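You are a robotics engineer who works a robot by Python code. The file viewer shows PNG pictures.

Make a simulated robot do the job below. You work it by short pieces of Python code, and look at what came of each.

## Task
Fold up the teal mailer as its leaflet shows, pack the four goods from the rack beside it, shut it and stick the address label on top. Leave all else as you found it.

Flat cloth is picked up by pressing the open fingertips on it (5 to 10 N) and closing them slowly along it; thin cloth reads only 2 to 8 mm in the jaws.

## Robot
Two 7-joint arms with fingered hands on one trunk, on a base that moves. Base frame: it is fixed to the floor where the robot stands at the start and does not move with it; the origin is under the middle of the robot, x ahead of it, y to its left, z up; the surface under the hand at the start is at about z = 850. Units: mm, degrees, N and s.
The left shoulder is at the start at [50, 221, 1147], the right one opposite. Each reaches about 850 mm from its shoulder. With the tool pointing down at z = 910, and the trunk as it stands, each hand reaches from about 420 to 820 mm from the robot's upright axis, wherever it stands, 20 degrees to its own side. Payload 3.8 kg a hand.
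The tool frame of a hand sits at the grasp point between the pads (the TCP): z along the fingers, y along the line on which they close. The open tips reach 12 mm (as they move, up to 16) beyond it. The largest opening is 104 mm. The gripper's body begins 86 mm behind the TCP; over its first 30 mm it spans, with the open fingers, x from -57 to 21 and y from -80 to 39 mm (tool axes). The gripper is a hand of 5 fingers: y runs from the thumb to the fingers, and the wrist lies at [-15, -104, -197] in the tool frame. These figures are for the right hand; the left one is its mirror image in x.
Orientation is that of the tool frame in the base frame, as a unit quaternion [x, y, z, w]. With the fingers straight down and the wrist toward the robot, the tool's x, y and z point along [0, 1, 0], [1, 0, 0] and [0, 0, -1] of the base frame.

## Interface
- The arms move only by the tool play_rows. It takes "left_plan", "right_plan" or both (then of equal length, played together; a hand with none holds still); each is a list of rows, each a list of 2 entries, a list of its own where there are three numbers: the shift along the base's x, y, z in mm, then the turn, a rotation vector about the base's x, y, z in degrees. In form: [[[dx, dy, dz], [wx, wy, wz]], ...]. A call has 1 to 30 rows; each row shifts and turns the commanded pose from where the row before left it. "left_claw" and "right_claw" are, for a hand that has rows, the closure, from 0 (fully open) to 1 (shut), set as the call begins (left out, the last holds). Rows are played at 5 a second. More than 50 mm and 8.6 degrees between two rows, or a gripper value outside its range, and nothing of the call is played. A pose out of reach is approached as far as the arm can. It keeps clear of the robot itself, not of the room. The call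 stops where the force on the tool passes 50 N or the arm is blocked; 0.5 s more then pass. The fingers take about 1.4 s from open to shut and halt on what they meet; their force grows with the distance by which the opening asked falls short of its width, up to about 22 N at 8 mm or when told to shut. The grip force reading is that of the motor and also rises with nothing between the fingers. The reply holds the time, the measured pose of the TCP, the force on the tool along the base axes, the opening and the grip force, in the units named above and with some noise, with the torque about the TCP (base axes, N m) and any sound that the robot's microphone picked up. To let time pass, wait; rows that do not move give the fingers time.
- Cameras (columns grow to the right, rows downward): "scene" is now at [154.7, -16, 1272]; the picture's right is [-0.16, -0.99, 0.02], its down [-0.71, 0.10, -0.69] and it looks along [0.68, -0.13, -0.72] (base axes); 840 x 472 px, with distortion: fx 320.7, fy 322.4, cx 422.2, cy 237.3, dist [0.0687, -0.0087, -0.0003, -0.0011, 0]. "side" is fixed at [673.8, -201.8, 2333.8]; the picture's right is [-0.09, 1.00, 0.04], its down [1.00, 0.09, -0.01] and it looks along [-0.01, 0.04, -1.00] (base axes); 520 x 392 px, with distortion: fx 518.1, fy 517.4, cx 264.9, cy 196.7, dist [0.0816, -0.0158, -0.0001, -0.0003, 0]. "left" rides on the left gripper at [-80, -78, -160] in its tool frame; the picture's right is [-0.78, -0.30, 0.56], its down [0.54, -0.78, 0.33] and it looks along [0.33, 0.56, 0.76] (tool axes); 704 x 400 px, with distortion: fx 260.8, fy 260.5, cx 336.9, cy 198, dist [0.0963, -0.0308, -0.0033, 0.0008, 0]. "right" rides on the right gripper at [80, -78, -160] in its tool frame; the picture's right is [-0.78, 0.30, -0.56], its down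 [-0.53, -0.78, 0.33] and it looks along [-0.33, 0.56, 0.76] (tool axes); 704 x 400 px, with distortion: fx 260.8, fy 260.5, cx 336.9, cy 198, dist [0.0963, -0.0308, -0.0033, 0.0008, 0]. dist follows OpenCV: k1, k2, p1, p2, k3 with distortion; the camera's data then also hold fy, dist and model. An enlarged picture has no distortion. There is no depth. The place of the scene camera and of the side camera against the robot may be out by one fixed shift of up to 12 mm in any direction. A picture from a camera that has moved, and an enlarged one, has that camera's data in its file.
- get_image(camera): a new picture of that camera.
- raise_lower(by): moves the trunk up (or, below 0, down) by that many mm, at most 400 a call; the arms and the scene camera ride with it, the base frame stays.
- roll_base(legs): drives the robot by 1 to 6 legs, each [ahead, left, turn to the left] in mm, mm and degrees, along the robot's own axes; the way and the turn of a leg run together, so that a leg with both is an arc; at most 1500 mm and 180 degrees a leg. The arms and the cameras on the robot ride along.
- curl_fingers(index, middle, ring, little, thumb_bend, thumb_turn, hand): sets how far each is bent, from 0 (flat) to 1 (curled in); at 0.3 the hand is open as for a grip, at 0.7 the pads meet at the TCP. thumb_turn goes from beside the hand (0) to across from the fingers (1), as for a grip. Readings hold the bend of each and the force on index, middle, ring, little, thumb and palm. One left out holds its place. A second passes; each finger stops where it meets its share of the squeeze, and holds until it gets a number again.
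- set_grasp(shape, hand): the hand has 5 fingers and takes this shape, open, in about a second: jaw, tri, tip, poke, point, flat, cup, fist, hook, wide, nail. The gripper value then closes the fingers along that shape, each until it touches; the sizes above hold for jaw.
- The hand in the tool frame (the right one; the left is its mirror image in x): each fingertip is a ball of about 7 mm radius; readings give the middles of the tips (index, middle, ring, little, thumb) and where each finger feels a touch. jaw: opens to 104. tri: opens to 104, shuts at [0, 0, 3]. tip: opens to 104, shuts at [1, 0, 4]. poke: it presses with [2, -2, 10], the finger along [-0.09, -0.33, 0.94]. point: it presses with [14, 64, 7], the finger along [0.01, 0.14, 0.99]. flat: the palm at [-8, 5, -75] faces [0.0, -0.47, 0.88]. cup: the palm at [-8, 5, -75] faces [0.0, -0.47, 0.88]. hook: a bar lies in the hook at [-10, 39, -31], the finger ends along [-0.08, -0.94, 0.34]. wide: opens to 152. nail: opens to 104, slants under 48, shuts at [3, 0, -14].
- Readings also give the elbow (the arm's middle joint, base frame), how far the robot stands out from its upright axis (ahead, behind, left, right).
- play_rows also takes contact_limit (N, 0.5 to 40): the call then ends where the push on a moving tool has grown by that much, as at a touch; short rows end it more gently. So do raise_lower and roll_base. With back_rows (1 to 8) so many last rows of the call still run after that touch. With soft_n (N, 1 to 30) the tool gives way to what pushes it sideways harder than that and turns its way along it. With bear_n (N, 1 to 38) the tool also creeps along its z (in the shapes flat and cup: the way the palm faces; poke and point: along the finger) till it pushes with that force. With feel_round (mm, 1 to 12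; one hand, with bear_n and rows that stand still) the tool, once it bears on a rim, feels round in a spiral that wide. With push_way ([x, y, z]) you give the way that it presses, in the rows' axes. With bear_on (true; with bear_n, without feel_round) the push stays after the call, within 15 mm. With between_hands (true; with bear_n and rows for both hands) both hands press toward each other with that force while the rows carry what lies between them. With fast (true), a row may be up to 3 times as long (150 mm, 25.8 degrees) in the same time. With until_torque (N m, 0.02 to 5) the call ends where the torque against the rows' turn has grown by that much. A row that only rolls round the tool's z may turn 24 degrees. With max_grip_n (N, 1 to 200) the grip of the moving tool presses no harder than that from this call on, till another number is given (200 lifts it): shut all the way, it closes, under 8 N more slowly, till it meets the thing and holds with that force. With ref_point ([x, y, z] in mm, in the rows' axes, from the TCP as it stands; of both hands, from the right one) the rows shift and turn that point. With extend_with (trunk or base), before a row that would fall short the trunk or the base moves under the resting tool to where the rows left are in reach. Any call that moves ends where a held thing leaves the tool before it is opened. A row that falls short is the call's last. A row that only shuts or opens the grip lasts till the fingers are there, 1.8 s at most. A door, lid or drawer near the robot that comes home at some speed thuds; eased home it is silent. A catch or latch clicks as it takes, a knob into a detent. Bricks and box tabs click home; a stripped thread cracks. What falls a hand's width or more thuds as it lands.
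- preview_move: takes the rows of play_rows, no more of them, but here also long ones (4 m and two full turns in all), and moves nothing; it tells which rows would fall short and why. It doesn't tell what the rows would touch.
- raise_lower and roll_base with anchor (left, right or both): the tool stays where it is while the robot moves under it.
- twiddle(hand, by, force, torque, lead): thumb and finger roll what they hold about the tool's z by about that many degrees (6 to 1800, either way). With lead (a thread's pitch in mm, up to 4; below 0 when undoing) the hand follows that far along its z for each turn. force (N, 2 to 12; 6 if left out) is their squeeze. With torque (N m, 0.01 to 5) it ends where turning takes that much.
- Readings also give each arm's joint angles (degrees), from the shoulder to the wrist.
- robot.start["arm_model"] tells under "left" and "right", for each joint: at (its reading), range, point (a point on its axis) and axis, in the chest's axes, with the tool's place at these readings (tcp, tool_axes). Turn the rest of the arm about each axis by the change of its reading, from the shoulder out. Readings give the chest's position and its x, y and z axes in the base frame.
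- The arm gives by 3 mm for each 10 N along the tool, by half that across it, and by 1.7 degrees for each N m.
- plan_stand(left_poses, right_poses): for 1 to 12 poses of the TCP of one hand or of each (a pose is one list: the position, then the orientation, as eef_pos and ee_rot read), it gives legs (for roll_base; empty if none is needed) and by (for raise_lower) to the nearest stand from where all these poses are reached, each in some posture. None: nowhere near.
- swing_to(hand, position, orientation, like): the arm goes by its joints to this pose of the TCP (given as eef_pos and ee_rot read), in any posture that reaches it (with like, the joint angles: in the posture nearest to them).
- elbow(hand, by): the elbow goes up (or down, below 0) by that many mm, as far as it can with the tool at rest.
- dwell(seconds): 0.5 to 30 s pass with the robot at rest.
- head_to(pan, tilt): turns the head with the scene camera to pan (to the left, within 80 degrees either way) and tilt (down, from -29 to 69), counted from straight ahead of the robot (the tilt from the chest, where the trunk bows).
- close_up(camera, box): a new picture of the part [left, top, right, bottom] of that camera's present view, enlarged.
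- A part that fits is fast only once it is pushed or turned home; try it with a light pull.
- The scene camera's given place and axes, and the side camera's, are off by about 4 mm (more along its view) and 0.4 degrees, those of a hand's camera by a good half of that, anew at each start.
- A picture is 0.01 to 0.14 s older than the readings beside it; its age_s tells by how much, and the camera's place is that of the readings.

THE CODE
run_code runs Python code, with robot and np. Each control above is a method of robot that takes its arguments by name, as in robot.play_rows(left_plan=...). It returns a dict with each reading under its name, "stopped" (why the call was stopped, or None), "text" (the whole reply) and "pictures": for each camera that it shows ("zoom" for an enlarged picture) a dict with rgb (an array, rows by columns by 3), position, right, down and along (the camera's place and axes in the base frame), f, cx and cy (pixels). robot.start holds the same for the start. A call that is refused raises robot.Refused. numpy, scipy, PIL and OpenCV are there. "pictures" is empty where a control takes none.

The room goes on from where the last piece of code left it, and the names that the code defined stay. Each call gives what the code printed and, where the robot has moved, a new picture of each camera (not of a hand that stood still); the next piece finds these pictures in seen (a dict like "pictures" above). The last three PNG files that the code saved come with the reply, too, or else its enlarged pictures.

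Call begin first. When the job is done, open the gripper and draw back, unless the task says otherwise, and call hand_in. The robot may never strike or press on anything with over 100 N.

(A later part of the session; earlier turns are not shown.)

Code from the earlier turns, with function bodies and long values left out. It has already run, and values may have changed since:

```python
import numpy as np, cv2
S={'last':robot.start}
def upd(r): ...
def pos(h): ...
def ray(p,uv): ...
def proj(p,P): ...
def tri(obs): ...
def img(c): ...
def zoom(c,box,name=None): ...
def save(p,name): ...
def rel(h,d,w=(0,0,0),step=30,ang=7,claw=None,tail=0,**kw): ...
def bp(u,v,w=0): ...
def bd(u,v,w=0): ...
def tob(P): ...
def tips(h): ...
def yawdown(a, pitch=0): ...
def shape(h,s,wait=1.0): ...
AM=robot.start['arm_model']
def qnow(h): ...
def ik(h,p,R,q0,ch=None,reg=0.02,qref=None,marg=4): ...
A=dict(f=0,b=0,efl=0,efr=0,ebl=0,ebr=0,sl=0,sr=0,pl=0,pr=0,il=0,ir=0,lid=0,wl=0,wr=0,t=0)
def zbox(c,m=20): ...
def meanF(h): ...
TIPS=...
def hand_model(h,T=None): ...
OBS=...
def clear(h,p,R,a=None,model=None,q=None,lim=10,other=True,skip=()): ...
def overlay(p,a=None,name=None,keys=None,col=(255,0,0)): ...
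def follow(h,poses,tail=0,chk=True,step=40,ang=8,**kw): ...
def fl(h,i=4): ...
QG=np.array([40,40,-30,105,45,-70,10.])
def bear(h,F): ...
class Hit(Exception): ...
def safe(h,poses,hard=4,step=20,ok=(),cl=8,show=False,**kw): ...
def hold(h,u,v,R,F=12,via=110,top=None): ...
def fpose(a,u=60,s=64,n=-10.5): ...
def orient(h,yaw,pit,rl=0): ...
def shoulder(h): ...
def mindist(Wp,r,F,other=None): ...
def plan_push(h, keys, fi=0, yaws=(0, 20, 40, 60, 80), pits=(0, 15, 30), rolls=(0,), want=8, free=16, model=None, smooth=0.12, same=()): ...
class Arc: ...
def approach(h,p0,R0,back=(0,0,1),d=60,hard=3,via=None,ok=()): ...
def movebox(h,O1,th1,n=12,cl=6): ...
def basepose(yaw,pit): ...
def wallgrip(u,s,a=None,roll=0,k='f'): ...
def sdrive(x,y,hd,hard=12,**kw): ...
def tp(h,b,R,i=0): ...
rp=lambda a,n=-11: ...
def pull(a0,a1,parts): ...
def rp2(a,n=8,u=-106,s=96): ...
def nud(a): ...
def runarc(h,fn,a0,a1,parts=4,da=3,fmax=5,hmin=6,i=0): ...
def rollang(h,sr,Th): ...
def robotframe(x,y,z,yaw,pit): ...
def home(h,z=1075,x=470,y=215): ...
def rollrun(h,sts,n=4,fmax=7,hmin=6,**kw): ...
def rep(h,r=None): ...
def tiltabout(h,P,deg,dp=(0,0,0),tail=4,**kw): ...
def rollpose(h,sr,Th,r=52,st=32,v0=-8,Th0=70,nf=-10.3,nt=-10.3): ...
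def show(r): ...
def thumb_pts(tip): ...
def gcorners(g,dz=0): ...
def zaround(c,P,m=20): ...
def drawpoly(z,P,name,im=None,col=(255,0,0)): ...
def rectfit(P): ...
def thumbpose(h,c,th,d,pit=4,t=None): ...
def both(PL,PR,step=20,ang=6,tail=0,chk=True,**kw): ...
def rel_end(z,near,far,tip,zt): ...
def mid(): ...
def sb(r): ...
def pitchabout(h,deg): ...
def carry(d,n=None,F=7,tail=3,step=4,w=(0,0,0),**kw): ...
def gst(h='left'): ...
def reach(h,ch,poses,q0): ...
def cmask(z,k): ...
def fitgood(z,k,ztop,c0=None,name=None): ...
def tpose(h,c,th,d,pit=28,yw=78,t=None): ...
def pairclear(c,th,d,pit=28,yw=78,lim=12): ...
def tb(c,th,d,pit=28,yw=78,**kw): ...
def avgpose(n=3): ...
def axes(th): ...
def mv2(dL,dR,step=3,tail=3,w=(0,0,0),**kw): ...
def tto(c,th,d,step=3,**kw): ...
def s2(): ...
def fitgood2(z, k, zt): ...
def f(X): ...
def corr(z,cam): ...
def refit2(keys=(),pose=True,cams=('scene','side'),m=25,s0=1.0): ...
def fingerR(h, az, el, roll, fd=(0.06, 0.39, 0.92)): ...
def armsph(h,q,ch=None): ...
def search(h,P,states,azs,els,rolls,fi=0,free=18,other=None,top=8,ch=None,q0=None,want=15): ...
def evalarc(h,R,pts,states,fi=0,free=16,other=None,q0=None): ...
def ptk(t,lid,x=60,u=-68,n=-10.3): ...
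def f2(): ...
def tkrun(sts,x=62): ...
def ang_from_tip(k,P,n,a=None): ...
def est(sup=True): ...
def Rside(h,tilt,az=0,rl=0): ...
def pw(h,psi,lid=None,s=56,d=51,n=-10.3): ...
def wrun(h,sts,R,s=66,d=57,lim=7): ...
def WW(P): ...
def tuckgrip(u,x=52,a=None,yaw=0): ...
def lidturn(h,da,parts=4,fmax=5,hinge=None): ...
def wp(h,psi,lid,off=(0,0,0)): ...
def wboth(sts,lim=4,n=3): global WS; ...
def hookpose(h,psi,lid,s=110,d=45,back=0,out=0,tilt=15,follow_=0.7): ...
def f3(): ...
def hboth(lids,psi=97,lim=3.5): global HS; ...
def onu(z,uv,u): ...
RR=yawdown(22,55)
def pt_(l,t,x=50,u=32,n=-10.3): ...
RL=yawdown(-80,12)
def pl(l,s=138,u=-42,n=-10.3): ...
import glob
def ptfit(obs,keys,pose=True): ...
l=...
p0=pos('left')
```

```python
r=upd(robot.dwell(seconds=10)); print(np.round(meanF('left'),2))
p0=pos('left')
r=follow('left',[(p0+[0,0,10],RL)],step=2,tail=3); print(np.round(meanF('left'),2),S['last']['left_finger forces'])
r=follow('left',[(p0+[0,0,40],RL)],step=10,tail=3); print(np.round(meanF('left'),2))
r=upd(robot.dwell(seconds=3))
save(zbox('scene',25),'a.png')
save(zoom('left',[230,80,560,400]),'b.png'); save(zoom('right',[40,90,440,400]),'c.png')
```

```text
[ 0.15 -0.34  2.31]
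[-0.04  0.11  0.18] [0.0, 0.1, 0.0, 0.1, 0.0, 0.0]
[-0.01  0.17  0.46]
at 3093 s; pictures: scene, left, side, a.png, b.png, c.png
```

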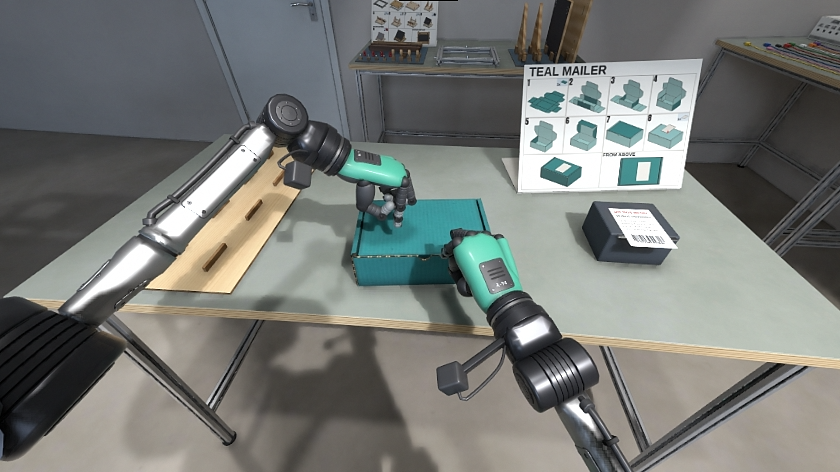

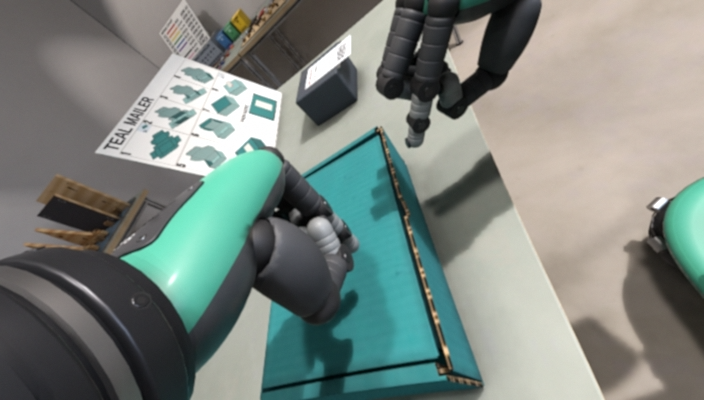

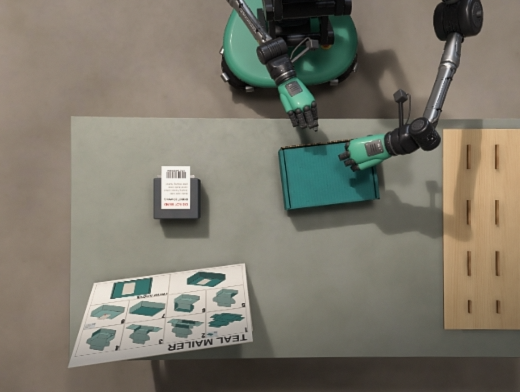

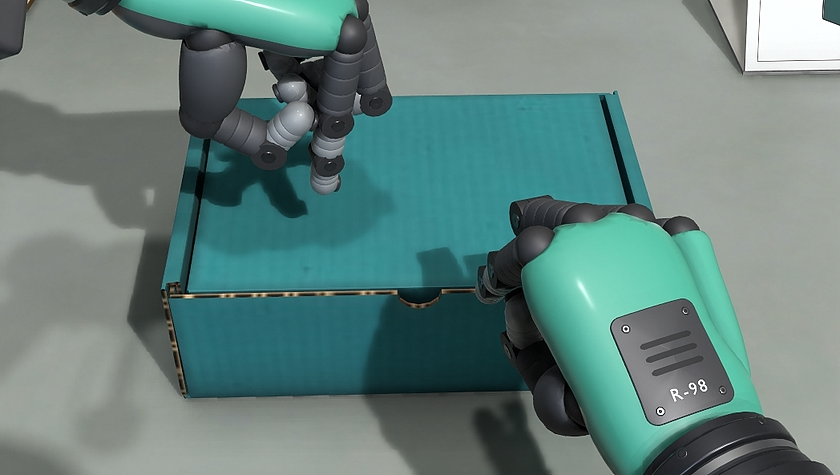

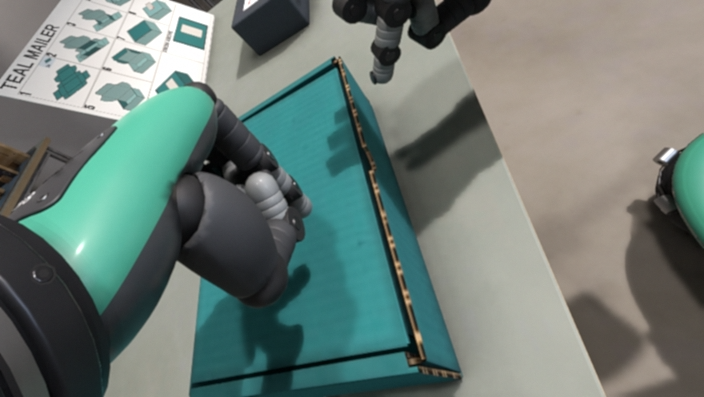

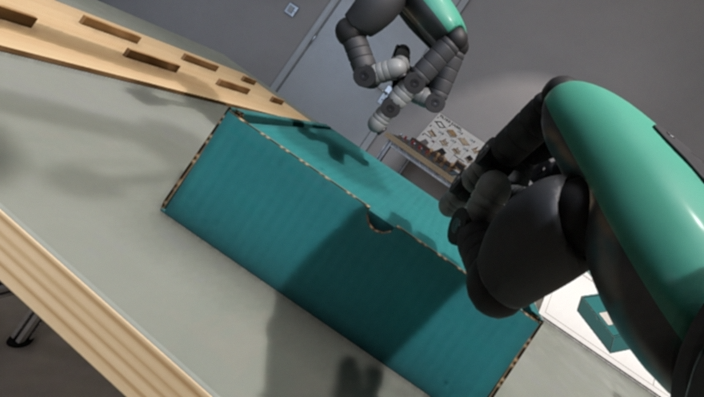

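```python
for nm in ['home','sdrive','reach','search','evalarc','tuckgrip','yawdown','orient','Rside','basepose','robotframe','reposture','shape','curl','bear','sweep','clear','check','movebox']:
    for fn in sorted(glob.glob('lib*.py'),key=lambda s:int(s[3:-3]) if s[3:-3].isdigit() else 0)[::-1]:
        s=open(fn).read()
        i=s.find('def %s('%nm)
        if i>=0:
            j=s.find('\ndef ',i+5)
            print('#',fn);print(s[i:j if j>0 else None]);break
print(OBS)
r=both([(pos('left')+bd(-90,0,70),RL)],[(pos('right')+bd(20,-20,70),RR)],step=30)
save(zoom('scene',[590,145,700,195]),'a.png')
save(zoom('scene',[630,105,710,160]),'b.png')
save(zoom('scene',[570,190,700,275]),'c.png')
```

```text
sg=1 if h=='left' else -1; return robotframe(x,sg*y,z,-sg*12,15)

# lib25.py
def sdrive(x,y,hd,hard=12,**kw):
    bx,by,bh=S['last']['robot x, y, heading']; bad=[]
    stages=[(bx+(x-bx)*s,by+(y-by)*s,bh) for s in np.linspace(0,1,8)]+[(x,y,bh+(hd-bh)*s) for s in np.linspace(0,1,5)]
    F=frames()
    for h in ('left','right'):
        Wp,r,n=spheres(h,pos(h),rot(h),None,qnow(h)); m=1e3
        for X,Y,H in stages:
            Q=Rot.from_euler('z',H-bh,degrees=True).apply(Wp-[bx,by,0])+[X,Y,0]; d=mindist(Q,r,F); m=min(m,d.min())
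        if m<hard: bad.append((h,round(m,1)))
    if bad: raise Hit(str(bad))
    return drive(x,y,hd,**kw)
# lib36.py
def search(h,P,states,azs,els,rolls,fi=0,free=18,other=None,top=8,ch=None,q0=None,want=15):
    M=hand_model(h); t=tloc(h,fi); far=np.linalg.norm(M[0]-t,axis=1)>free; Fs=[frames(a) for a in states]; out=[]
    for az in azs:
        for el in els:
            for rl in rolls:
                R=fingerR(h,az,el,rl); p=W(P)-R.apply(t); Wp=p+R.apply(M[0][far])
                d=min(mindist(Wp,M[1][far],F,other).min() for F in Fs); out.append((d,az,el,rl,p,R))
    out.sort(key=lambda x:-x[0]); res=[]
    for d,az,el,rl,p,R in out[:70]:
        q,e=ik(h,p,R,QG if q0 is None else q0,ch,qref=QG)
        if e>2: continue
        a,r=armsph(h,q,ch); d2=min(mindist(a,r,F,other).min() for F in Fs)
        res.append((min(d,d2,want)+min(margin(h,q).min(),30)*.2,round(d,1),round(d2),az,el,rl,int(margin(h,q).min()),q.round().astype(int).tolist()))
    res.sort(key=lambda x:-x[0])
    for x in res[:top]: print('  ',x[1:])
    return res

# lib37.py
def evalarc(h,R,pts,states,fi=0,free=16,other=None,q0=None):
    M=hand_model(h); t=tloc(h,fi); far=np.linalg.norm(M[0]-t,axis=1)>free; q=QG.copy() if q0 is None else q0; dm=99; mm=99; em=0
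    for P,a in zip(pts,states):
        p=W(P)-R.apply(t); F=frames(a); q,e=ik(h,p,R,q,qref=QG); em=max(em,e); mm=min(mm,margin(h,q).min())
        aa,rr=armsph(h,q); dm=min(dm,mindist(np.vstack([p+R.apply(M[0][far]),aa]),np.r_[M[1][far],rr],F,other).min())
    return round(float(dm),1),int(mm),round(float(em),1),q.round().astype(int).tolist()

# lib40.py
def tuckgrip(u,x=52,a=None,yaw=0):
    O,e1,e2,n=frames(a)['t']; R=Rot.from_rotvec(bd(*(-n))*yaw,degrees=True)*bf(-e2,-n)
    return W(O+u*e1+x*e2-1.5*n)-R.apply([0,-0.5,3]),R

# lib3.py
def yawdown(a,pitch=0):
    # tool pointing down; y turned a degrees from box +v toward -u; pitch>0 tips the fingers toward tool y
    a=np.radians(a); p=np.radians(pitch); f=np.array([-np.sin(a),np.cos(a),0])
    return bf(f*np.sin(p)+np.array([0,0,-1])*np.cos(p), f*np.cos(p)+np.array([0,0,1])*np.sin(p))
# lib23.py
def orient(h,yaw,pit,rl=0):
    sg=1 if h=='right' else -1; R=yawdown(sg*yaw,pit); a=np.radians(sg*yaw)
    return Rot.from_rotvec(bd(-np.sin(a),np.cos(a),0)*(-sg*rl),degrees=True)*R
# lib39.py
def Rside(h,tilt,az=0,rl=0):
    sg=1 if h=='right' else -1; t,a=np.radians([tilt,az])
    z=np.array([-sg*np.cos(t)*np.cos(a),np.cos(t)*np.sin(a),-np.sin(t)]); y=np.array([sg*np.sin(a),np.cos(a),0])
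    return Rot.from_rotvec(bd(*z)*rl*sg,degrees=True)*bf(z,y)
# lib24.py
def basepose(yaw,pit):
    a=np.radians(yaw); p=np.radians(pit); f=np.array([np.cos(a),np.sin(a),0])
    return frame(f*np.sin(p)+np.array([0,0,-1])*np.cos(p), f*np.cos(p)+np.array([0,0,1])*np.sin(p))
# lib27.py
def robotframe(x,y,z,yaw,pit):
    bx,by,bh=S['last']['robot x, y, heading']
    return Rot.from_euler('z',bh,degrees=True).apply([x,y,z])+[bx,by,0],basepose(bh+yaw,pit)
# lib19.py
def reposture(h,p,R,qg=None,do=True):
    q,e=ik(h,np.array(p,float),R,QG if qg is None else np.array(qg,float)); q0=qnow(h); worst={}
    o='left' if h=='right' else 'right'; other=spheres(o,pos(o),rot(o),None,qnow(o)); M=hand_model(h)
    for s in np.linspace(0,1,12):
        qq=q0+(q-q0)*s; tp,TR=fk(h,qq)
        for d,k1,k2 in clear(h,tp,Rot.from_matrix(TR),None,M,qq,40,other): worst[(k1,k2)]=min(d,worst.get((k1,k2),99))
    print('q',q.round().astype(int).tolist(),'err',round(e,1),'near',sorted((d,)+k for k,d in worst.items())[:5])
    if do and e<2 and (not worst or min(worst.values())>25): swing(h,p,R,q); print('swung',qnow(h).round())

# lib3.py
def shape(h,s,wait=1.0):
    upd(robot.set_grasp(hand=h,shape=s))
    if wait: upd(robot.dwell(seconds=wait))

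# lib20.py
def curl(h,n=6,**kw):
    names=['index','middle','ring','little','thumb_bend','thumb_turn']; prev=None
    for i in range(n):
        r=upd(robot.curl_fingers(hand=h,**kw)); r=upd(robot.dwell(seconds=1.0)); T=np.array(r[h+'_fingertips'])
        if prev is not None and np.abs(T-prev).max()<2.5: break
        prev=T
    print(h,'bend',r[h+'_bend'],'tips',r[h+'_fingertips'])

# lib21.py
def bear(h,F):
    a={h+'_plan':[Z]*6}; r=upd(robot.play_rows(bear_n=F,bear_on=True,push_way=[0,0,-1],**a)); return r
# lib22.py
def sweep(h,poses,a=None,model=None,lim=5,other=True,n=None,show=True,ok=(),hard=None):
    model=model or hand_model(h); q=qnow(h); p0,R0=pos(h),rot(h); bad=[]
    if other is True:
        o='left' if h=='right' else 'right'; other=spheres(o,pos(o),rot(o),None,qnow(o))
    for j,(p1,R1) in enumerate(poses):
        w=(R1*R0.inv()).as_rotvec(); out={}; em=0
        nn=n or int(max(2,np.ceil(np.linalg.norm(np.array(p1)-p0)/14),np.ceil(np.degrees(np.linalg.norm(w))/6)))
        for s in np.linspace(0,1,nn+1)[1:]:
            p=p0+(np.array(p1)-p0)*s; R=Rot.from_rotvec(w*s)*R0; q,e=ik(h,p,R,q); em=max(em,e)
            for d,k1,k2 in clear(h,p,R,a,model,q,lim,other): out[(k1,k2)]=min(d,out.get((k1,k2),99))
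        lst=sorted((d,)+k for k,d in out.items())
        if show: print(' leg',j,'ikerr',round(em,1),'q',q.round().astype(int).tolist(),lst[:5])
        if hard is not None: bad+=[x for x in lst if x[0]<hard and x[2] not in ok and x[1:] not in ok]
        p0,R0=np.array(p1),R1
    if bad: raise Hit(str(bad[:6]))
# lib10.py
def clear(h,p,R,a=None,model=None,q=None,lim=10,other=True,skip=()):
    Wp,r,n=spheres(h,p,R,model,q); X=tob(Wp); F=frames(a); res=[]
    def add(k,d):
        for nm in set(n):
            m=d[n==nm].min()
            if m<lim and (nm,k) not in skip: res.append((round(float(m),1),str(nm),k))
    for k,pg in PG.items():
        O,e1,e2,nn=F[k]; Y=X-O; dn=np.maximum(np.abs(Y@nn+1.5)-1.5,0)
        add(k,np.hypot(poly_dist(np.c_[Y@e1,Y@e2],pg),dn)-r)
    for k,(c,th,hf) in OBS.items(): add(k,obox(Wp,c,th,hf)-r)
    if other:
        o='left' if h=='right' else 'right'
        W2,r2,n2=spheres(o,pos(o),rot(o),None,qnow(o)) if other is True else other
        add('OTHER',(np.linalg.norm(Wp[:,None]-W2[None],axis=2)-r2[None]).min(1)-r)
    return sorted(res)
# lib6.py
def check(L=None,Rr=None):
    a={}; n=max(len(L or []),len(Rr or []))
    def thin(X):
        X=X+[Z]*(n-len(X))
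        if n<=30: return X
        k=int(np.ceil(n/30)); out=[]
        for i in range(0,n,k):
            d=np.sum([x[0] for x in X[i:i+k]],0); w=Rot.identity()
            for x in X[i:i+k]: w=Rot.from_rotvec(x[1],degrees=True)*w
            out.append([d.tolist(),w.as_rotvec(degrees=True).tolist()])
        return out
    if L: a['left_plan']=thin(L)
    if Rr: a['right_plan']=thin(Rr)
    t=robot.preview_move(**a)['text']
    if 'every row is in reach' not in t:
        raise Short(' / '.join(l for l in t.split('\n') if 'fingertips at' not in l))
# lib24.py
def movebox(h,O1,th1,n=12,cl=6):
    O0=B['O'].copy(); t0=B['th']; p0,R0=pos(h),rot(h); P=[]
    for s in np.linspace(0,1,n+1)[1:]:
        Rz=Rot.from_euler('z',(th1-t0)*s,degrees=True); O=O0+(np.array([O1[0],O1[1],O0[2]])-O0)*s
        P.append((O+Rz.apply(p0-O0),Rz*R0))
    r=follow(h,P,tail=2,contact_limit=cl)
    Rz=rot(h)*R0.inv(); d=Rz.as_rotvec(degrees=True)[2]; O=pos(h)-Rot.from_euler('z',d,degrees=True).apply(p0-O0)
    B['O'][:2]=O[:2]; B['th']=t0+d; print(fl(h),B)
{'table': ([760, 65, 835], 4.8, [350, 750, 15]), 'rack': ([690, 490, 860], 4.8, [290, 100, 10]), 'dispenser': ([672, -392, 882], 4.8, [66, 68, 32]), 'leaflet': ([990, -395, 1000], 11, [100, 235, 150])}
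at 3095 s; pictures: scene, right, left, side, a.png, b.png, c.png
```

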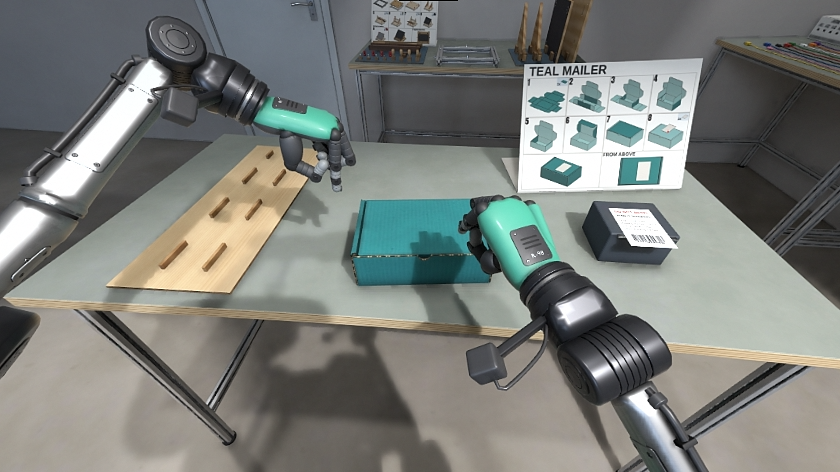

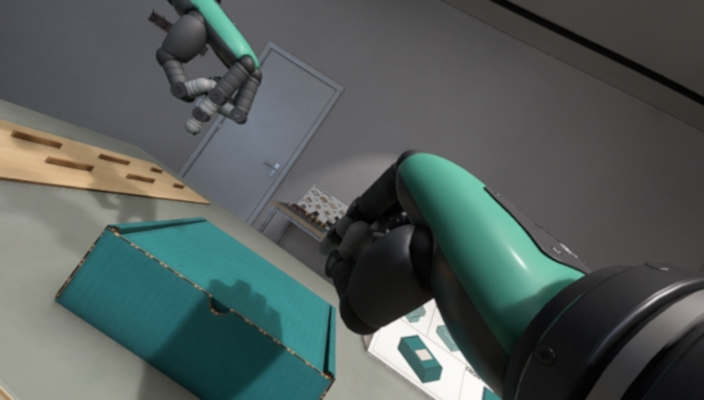

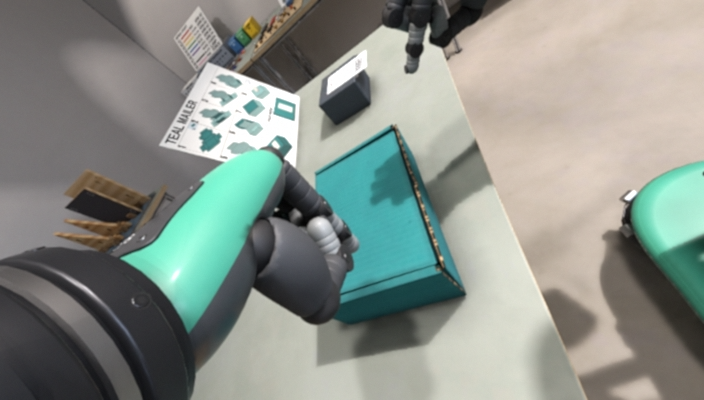

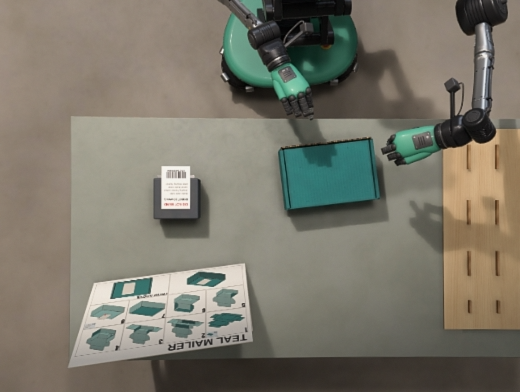

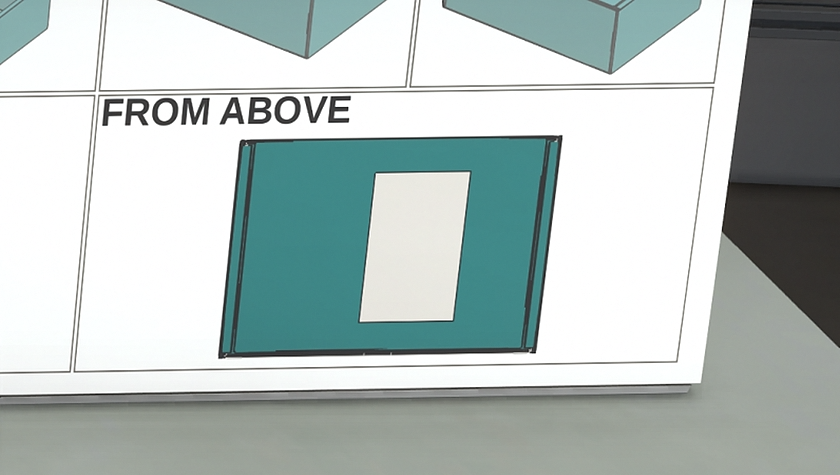

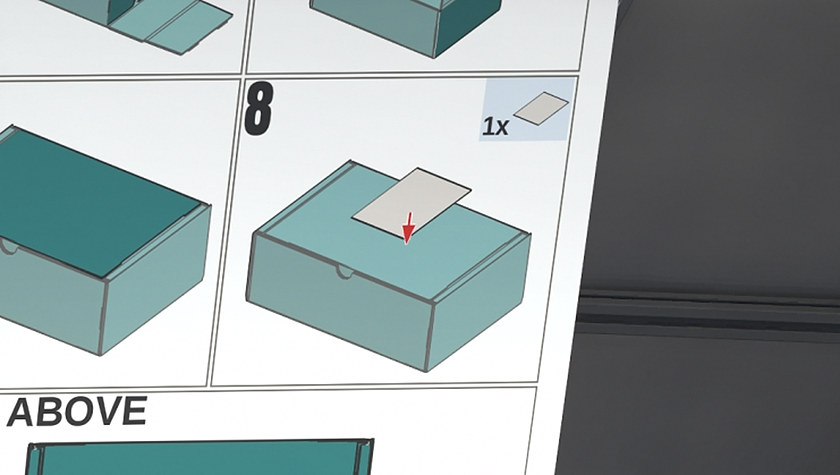

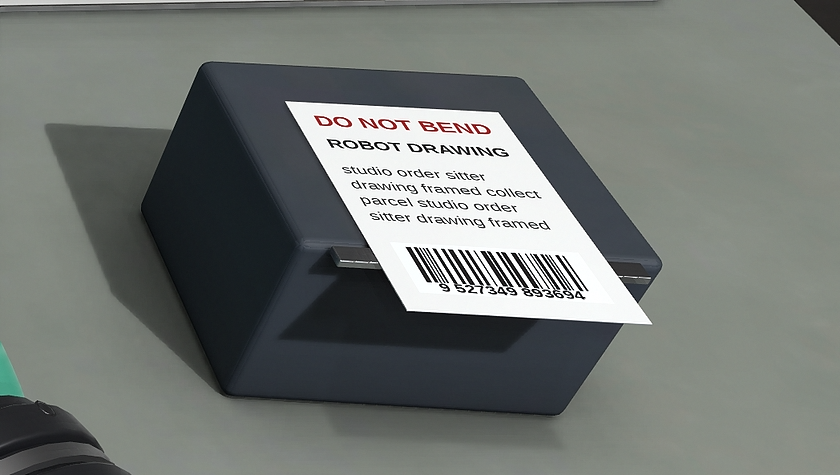

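```python
zs=zoom('scene',[570,190,700,275]); zd=zoom('side',[130,150,225,235]); save(zd,'a.png')
zf=zoom('scene',[610,152,670,190]); save(zf,'b.png')
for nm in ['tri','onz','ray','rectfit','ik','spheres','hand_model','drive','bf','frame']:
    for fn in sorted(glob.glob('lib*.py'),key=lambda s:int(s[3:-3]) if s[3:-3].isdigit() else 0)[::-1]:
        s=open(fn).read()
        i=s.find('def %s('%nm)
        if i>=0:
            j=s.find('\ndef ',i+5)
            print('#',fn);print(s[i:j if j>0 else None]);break
print(QG)
```

```text
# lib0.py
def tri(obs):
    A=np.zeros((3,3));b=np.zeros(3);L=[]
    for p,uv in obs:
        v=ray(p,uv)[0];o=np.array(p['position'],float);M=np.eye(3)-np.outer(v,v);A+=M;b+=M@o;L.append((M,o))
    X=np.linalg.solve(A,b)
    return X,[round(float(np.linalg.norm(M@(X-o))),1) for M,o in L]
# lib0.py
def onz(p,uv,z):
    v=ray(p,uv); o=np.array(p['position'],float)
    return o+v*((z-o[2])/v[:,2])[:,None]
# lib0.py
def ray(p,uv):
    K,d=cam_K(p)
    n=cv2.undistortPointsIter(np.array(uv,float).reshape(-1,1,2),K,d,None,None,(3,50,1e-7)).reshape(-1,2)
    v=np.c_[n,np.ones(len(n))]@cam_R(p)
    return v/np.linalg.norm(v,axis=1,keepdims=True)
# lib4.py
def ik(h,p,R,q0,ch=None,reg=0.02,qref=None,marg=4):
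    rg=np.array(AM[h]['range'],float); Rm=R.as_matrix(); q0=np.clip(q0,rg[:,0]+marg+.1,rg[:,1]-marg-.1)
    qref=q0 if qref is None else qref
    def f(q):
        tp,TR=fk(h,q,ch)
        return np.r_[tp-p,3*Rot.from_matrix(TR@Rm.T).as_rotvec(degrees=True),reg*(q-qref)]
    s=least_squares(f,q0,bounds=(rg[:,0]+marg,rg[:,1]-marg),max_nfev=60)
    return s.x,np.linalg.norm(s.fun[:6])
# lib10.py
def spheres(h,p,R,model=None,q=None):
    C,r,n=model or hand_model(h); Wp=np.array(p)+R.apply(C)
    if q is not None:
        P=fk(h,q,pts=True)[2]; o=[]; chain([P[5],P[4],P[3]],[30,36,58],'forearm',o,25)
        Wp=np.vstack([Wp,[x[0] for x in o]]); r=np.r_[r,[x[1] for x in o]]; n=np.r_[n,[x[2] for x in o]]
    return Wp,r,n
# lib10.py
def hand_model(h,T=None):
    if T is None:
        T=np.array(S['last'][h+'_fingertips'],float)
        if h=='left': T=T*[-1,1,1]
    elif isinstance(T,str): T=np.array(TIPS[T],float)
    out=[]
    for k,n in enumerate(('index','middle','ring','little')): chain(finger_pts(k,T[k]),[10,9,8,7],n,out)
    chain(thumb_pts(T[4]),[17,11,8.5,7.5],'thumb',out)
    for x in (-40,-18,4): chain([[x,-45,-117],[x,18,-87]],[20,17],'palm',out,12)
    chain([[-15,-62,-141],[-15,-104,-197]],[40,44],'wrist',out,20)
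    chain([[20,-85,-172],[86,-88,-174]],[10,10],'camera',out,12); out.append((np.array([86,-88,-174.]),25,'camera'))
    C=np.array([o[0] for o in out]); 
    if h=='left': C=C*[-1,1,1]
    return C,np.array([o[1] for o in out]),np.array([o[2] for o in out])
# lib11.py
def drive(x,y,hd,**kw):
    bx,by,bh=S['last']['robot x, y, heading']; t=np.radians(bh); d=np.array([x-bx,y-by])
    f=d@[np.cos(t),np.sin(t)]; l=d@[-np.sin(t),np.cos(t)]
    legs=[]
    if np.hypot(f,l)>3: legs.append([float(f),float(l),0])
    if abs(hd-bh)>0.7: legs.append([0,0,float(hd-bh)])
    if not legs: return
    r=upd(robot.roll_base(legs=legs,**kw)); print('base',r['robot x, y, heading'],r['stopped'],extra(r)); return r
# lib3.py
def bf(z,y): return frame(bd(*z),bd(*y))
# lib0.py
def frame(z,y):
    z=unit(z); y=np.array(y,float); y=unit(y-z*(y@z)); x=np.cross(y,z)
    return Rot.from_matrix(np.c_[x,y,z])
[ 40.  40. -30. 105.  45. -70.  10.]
at 3095 s; pictures: a.png, b.png
```

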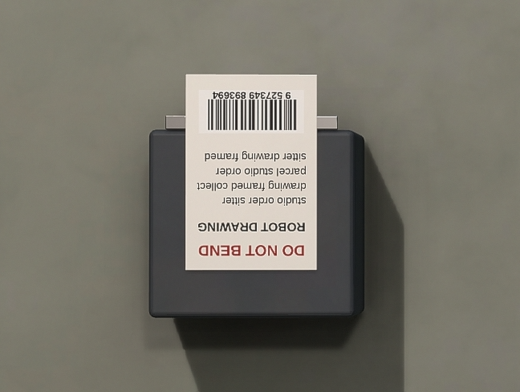

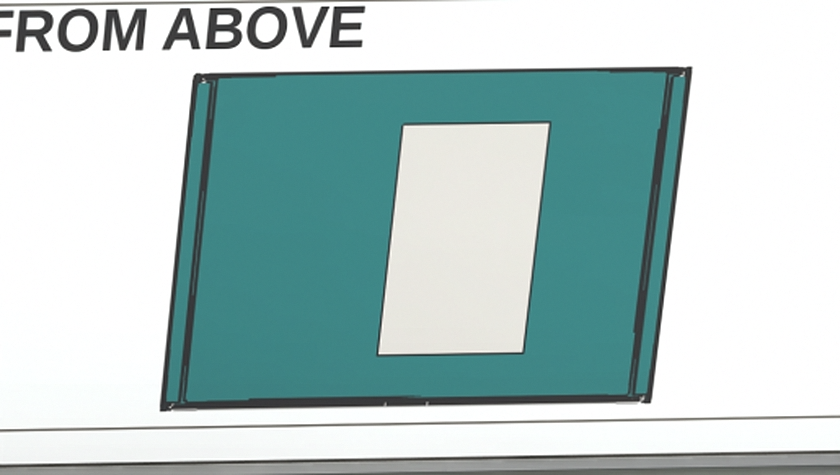

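```python
Hm=cv2.getPerspectiveTransform(np.float32([[194,74],[692,67],[651,403],[160,411]]),np.float32([[-129,85],[129,85],[129,-85],[-129,-85]]))
L=cv2.perspectiveTransform(np.float32([[[402,124],[551,122],[524,353],[377,355]]]),Hm)[0]; print(L.round(1),L.mean(0))
cs=corr(zs,'scene'); cd=corr(zd,'side')
prs={'fl':((407,311),(317,74.5)),'fr':((652,324),(186,74.5)),'bl':((285,101),(316.5,270)),'br':((498,112),(185.5,269.5)),'barl':((335,262),(338,116)),'dbl':((204,62),(353,317))}
LC={}
for k,(a,b) in prs.items():
    X,e=tri([(cs,a),(cd,b)]); LC[k]=X; print(k,X.round(1),e)
print(np.linalg.norm(LC['fl']-LC['fr']),np.linalg.norm(LC['fl']-LC['bl']),np.degrees(np.arctan2(*(LC['bl']-LC['fl']+LC['br']-LC['fr'])[[1,0]])))
```

```text
[[-18.4  58.6]
 [ 59.   58.5]
 [ 58.9 -58.3]
 [-18.2 -58.1]] [20.311005    0.14865017]
fl [ 595.4 -352.2  923.7] [3.7, 3.7]
fr [ 602.7 -428.3  923.3] [4.0, 4.0]
bl [ 709.8 -342.2  923. ] [3.8, 3.8]
br [ 716.6 -418.2  922.6] [4.2, 4.2]
barl [ 618.7 -337.4  922. ] [4.3, 4.3]
dbl [ 735.3 -319.2  920.2] [3.2, 3.2]
76.39074069113666 114.83134165641832 5.050608383615932
at 3095 s; pictures: none, as the robot has not moved
```

```python
A.update(lid=94.3,t=88,b=86.5)
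LB=dict(F=(LC['fl']+LC['fr'])/2,yaw=5.0)
def lframe():
    a=np.radians(LB['yaw']); return np.array([np.cos(a),np.sin(a),0]),np.array([np.sin(a),-np.cos(a),0])
def lgrip(d=12,phi=20,up=0,side=0,dy=0):
    e,r_=lframe(); R=basepose(LB['yaw']+dy,90-phi)
    return LB['F']+e*d+r_*side+[0,0,up]-R.apply([0,-0.5,3.5]),R
OBS['dispenser']=([683,-384,885],5,[54,62,35])
print(TIPS.keys()); print(AM['right']['range'])
Tn=[[6,20,6],[-11,20,6],[-28,60,0],[-43,57,-19],[0,-21,5]]
M=hand_model('right',np.array(Tn,float))
for phi in [8,12,16,20,25]:
    p,R=lgrip(12,phi); q,e=ik('right',p,R,qnow('right'))
    print(phi,q.round(),round(e,1),clear('right',p,R,None,M,q,30)[:5])
for phi in [15,20,25]:
    R=yawdown(0,90-phi); p=bp(20.3,57.5-103*np.cos(np.radians(phi)),81+103*np.sin(np.radians(phi)))-R.apply([0,-.5,3.5]); q,e=ik('right',p,R,qnow('right'))
    print(phi,q.round(),round(e,1),clear('right',p,R,None,M,q,30)[:5])
```

```text
dict_keys(['jaw', 'shut', 'point', 'poke', 'hook', 'rod'])
[[-66.0, 170.0], [-23.0, 147.0], [-147.0, 147.0], [2.0, 144.0], [-164.0, 164.0], [-115.0, 115.0], [-172.0, 172.0]]
8 [ 4. 21. 10. 79.  9. 38. 14.] 0.0 [(-18.3, 'wrist', 'table'), (2.3, 'camera', 'table'), (12.0, 'thumb', 'dispenser'), (19.7, 'forearm', 'table'), (19.7, 'index', 'dispenser')]
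12 [ 2. 22. 11. 83.  9. 31. 15.] 0.0 [(-5.8, 'wrist', 'table'), (12.8, 'camera', 'table'), (13.5, 'thumb', 'dispenser'), (18.7, 'index', 'dispenser'), (18.7, 'middle', 'dispenser')]
16 [ 1. 23. 11. 87.  8. 25. 16.] 0.0 [(6.7, 'wrist', 'table'), (14.9, 'thumb', 'dispenser'), (17.7, 'index', 'dispenser'), (17.7, 'middle', 'dispenser'), (24.6, 'camera', 'table')]
20 [-1. 24. 12. 91.  8. 19. 17.] 0.0 [(16.3, 'thumb', 'dispenser'), (16.6, 'index', 'dispenser'), (16.6, 'middle', 'dispenser'), (19.0, 'wrist', 'table')]
25 [-2. 26. 12. 94.  8. 11. 19.] 0.0 [(15.2, 'index', 'dispenser'), (15.2, 'middle', 'dispenser'), (18.0, 'thumb', 'dispenser')]
15 [  0. -19. -14.  95.  10.  21. -32.] 0.0 [(-3.8, 'thumb', 'lid'), (-3.4, 'thumb', 'f'), (-1.0, 'thumb', 't')]
20 [  0. -19. -16.  99.  31.  13. -54.] 0.1 [(7.0, 'thumb', 'lid'), (8.9, 'thumb', 'f'), (10.5, 'thumb', 't')]
25 [ 15.   8. -37. 103. -77. -38.  80.] 0.1 [(16.8, 'thumb', 'lid'), (21.2, 'thumb', 'f'), (21.8, 'thumb', 't')]
at 3095 s; pictures: none, as the robot has not moved
```

```python
p1,R1=lgrip(-70,24,up=45)
pm=(pos('right')+p1)/2; pm[0]=min(pm[0],500)
safe('right',[(p1,R1)],hard=10,step=35,cl=0,show=True)
shape('right','tri')
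r=rel('right',(0,0,0),claw=0.62,tail=6); print(fl('right'),S['last']['right_grip_width'],S['last']['right_fingertips'])
upd(robot.head_to(pan=-30,tilt=38))
save(img('right'),'a.png')
```

```text
leg 0 ikerr 0.0 q [-20, 24, 21, 115, 10, 7, 21] []
r tip [405.0, -138.0, 92.0] ff [0.1, 0.0, 0.1, 0.0, 0.0, 0.0] F [-0.0, 0.1, -0.2] 38.9 [[9.5, 27.0, 4.7], [-9.2, 27.4, 4.2], [-24.9, -6.8, -54.7], [-36.3, -7.5, -61.7], [-0.3, -27.7, 3.4]]
at 3103 s; pictures: scene, right, side, a.png
```

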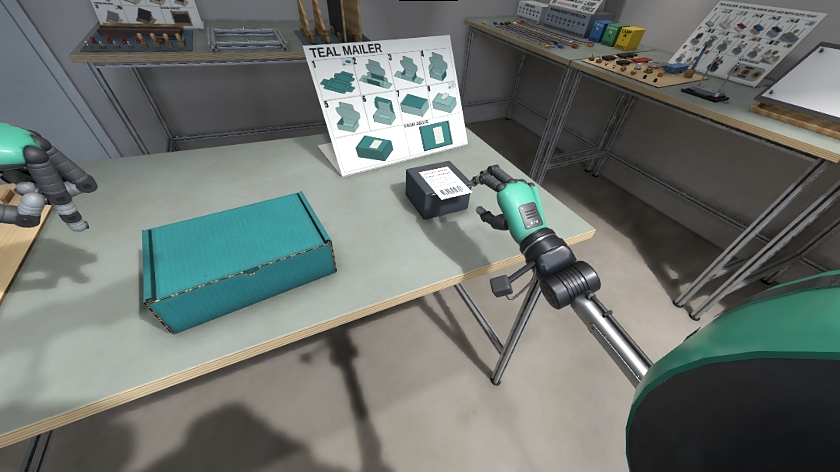

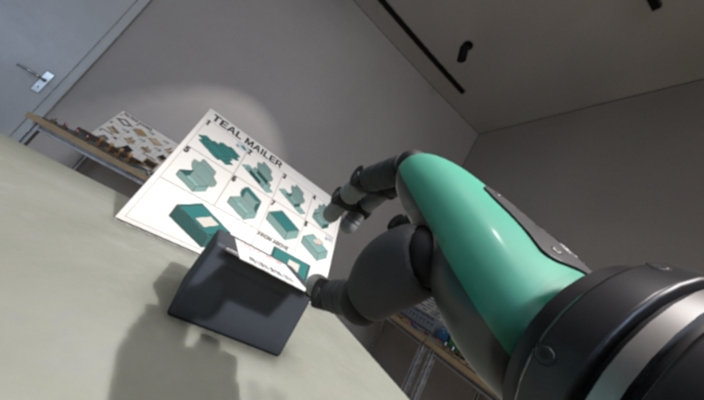

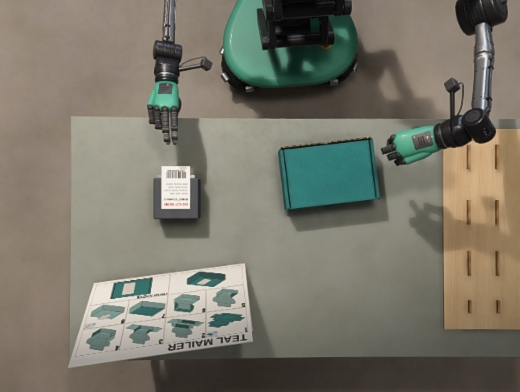

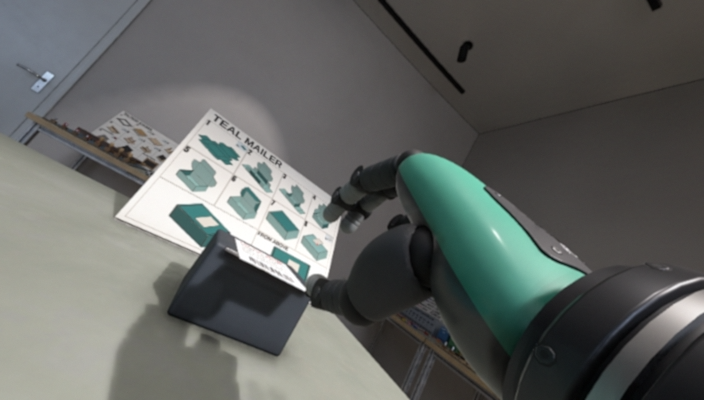

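```python
zr=zoom('right',[160,190,350,320]); save(zr,'a.png')
zs=zoom('scene',[400,150,520,235]); save(zs,'b.png')
zd=zoom('side',[120,110,235,225]); save(zd,'c.png')
print(tips('right').round(1))
for z,n in [(zr,'r'),(zs,'s'),(zd,'d')]:
    print(n,proj(z,np.array([LC[k] for k in ('fl','fr','bl','br')])).round(0).tolist(),proj(z,tips('right')[[0,1,4]]).round(0).tolist())
```

```text
[[ 540.7 -385.   994.8]
 [ 542.  -403.7  995.4]
 [ 475.9 -425.1  988.1]
 [ 470.2 -437.   990.4]
 [ 518.2 -396.8  945.4]]
r [[307.0, 216.0], [517.0, 324.0], [290.0, 154.0], [441.0, 236.0]] [[577.0, 70.0], [634.0, 105.0], [538.0, 292.0]]
s [[329.0, 270.0], [501.0, 228.0], [201.0, 119.0], [361.0, 87.0]] [[502.0, 173.0], [550.0, 161.0], [539.0, 325.0]]
d [[300.0, 199.0], [203.0, 199.0], [300.0, 343.0], [203.0, 343.0]] [[254.0, 116.0], [228.0, 116.0], [249.0, 93.0]]
at 3103 s; pictures: a.png, b.png, c.png
```

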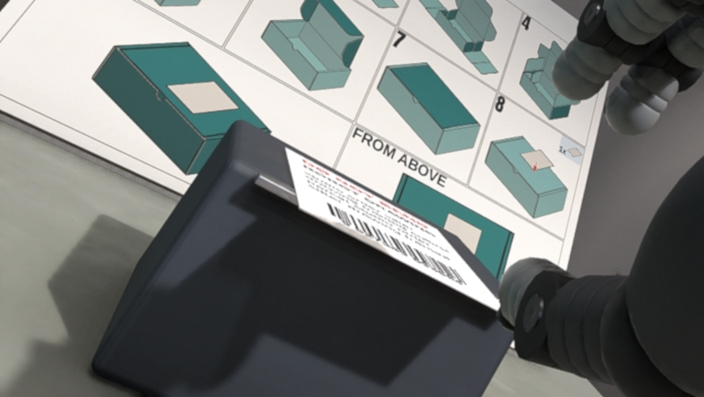

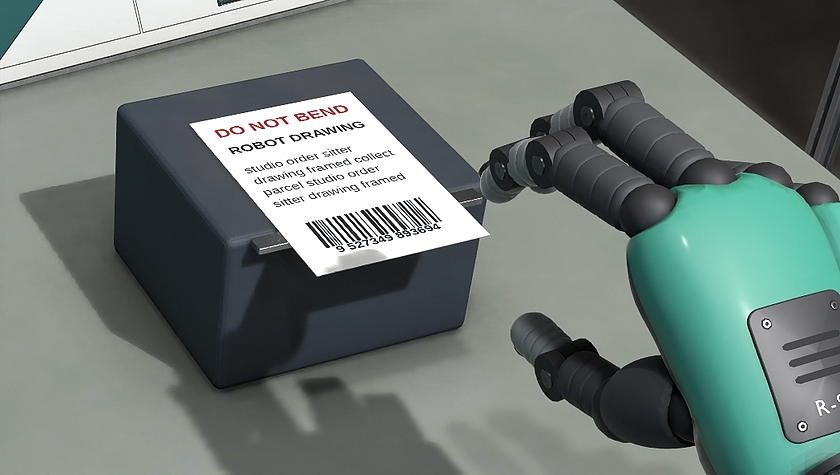

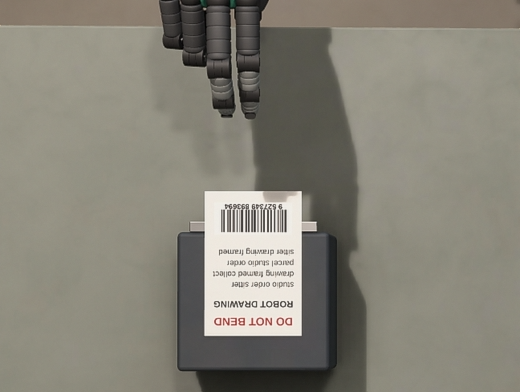

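```python
def shiftcam(z,P,uv):
    z=dict(z); o=np.array(z['position'],float); v=ray(z,uv)[0]; d=P-o; z['position']=(o+(d-v*(d@v))).tolist(); print('shift',(d-v*(d@v)).round(1)); return z
T=tips('right')
cs=shiftcam(zs,T[4],(528,331)); cd=shiftcam(zd,T[0],(251,109))
prs={'fl':((299,208),(317,277),(302,191)),'fr':((499,310),(490,236),(204.5,191)),'bl':((285,147),(190,123),(301,336)),'br':(None,(350,92),(204,335.5))}
for k,(a,b,c) in prs.items():
    X,e=tri(([(zr,a)] if a else [])+[(cs,b),(cd,c)]); LC[k]=X; print(k,X.round(1),e)
LB['F']=(LC['fl']+LC['fr'])/2; LB['yaw']=float(np.degrees(np.arctan2(*(LC['bl']-LC['fl']+LC['br']-LC['fr'])[[1,0]]))); print(LB)
p1,R1=lgrip(-25,20,up=3)
safe('right',[(p1,R1)],hard=8,step=15,cl=0,show=True,tail=2)
zr=zoom('right',[160,150,400,330]); save(zr,'a.png')
zs=zoom('scene',[400,150,520,235]); save(zs,'b.png')
zd=zoom('side',[120,110,235,225]); save(zd,'c.png')
print(proj(zr,np.array([LC[k] for k in ('fl','fr','bl','br')])).round(0).tolist(),tips('right').round(1))
```

```text
shift [-0.4 -3.7  2.3]
shift [ 5.2  2.3 -0.9]
fl [ 594.1 -349.5  924.8] [0.6, 1.4, 0.8]
fr [ 601.3 -424.   924.7] [3.8, 2.8, 1.4]
bl [ 708.9 -339.7  924.8] [0.9, 1.3, 0.5]
br [ 715.4 -416.1  923.9] [0.5, 0.5]
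{'F': array([ 597.6906194 , -386.77688728,  924.76717457]), 'yaw': 4.417190644108179}
 leg 0 ikerr 0.0 q [-8, 21, 15, 99, 8, 17, 17] []
[[342.0, 170.0], [502.0, 264.0], [294.0, 157.0], [410.0, 226.0]] [[ 580.7 -378.1  953.7]
 [ 581.8 -396.8  954.2]
 [ 516.2 -417.7  942.7]
 [ 510.3 -429.6  944.5]
 [ 561.3 -389.5  902.8]]
at 3105 s; pictures: scene, right, side, a.png, b.png, c.png
```

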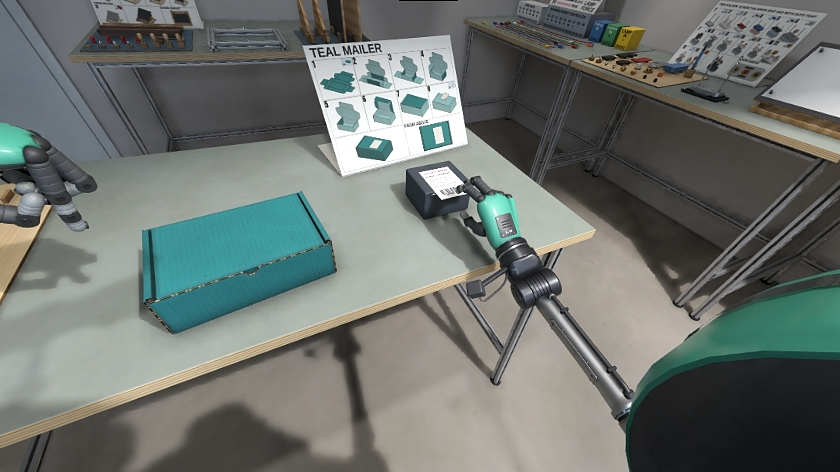

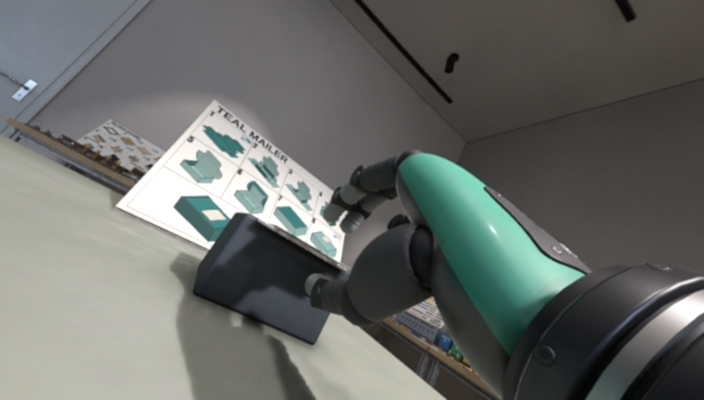

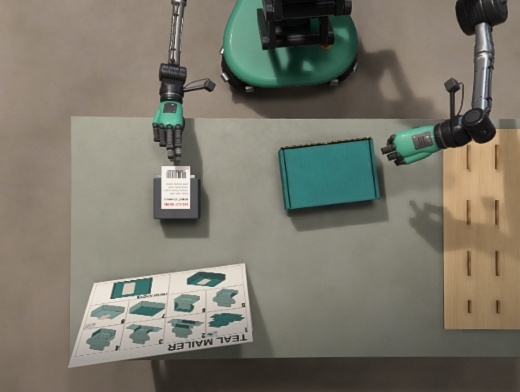

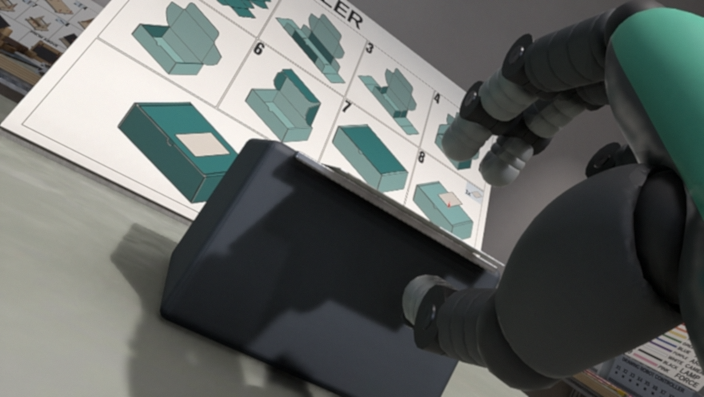

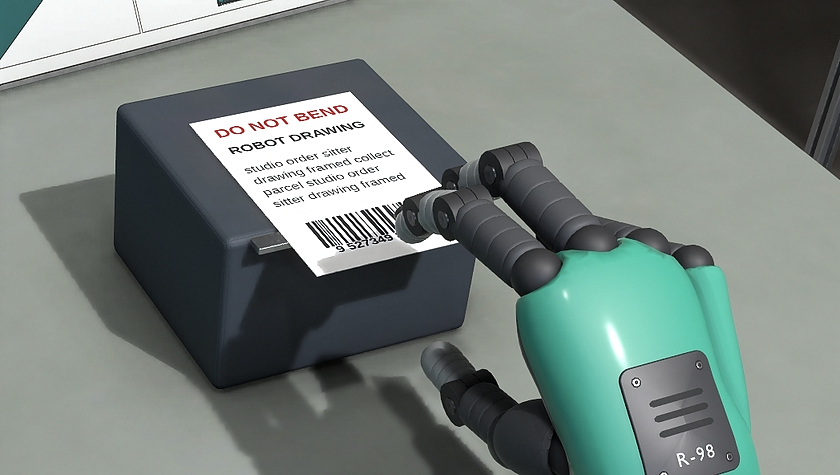

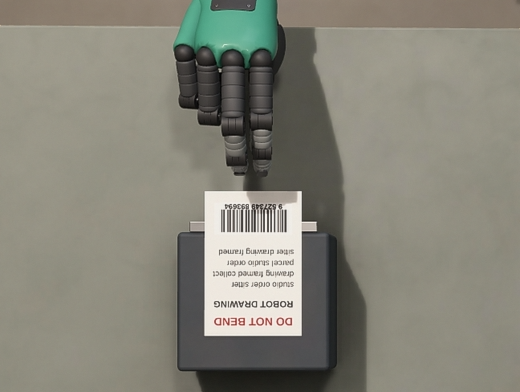

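```python
p1,R1=lgrip(14,20,up=0)
safe('right',[(p1,R1)],hard=4,step=10,cl=3,show=True,tail=2)
r=rel('right',(0,0,0),claw=0.86,tail=6,max_grip_n=10); print(fl('right'),S['last']['right_grip_width'],S['last']['right_fingertips'])
zr=zoom('right',[220,160,400,310]); save(zr,'a.png')
zs=zoom('scene',[400,150,520,235]); save(zs,'b.png')
zd=zoom('side',[120,110,235,225]); save(zd,'c.png')
print(proj(zr,np.array([LC[k] for k in ('fl','fr','bl','br')])).round(0).tolist(),tips('right').round(1))
```

```text
leg 0 ikerr 0.0 q [0, 23, 12, 91, 7, 18, 17] []
r tip [411.0, -49.0, 58.0] ff [0.0, 0.1, 0.1, 0.0, 0.0, 0.0] F [0.1, 0.1, 0.1] 12.2 [[9.4, 13.6, 5.3], [-9.3, 14.1, 3.6], [-24.9, -6.8, -54.7], [-36.3, -7.5, -60.8], [-0.5, -14.8, 3.3]]
[[310.0, 176.0], [531.0, 311.0], [227.0, 161.0], [382.0, 254.0]] [[ 617.7 -375.3  937.2]
 [ 617.8 -394.1  938.3]
 [ 557.2 -414.5  938.5]
 [ 552.2 -426.3  939.9]
 [ 607.  -386.2  911.2]]
at 3109 s; pictures: scene, right, side, a.png, b.png, c.png
```

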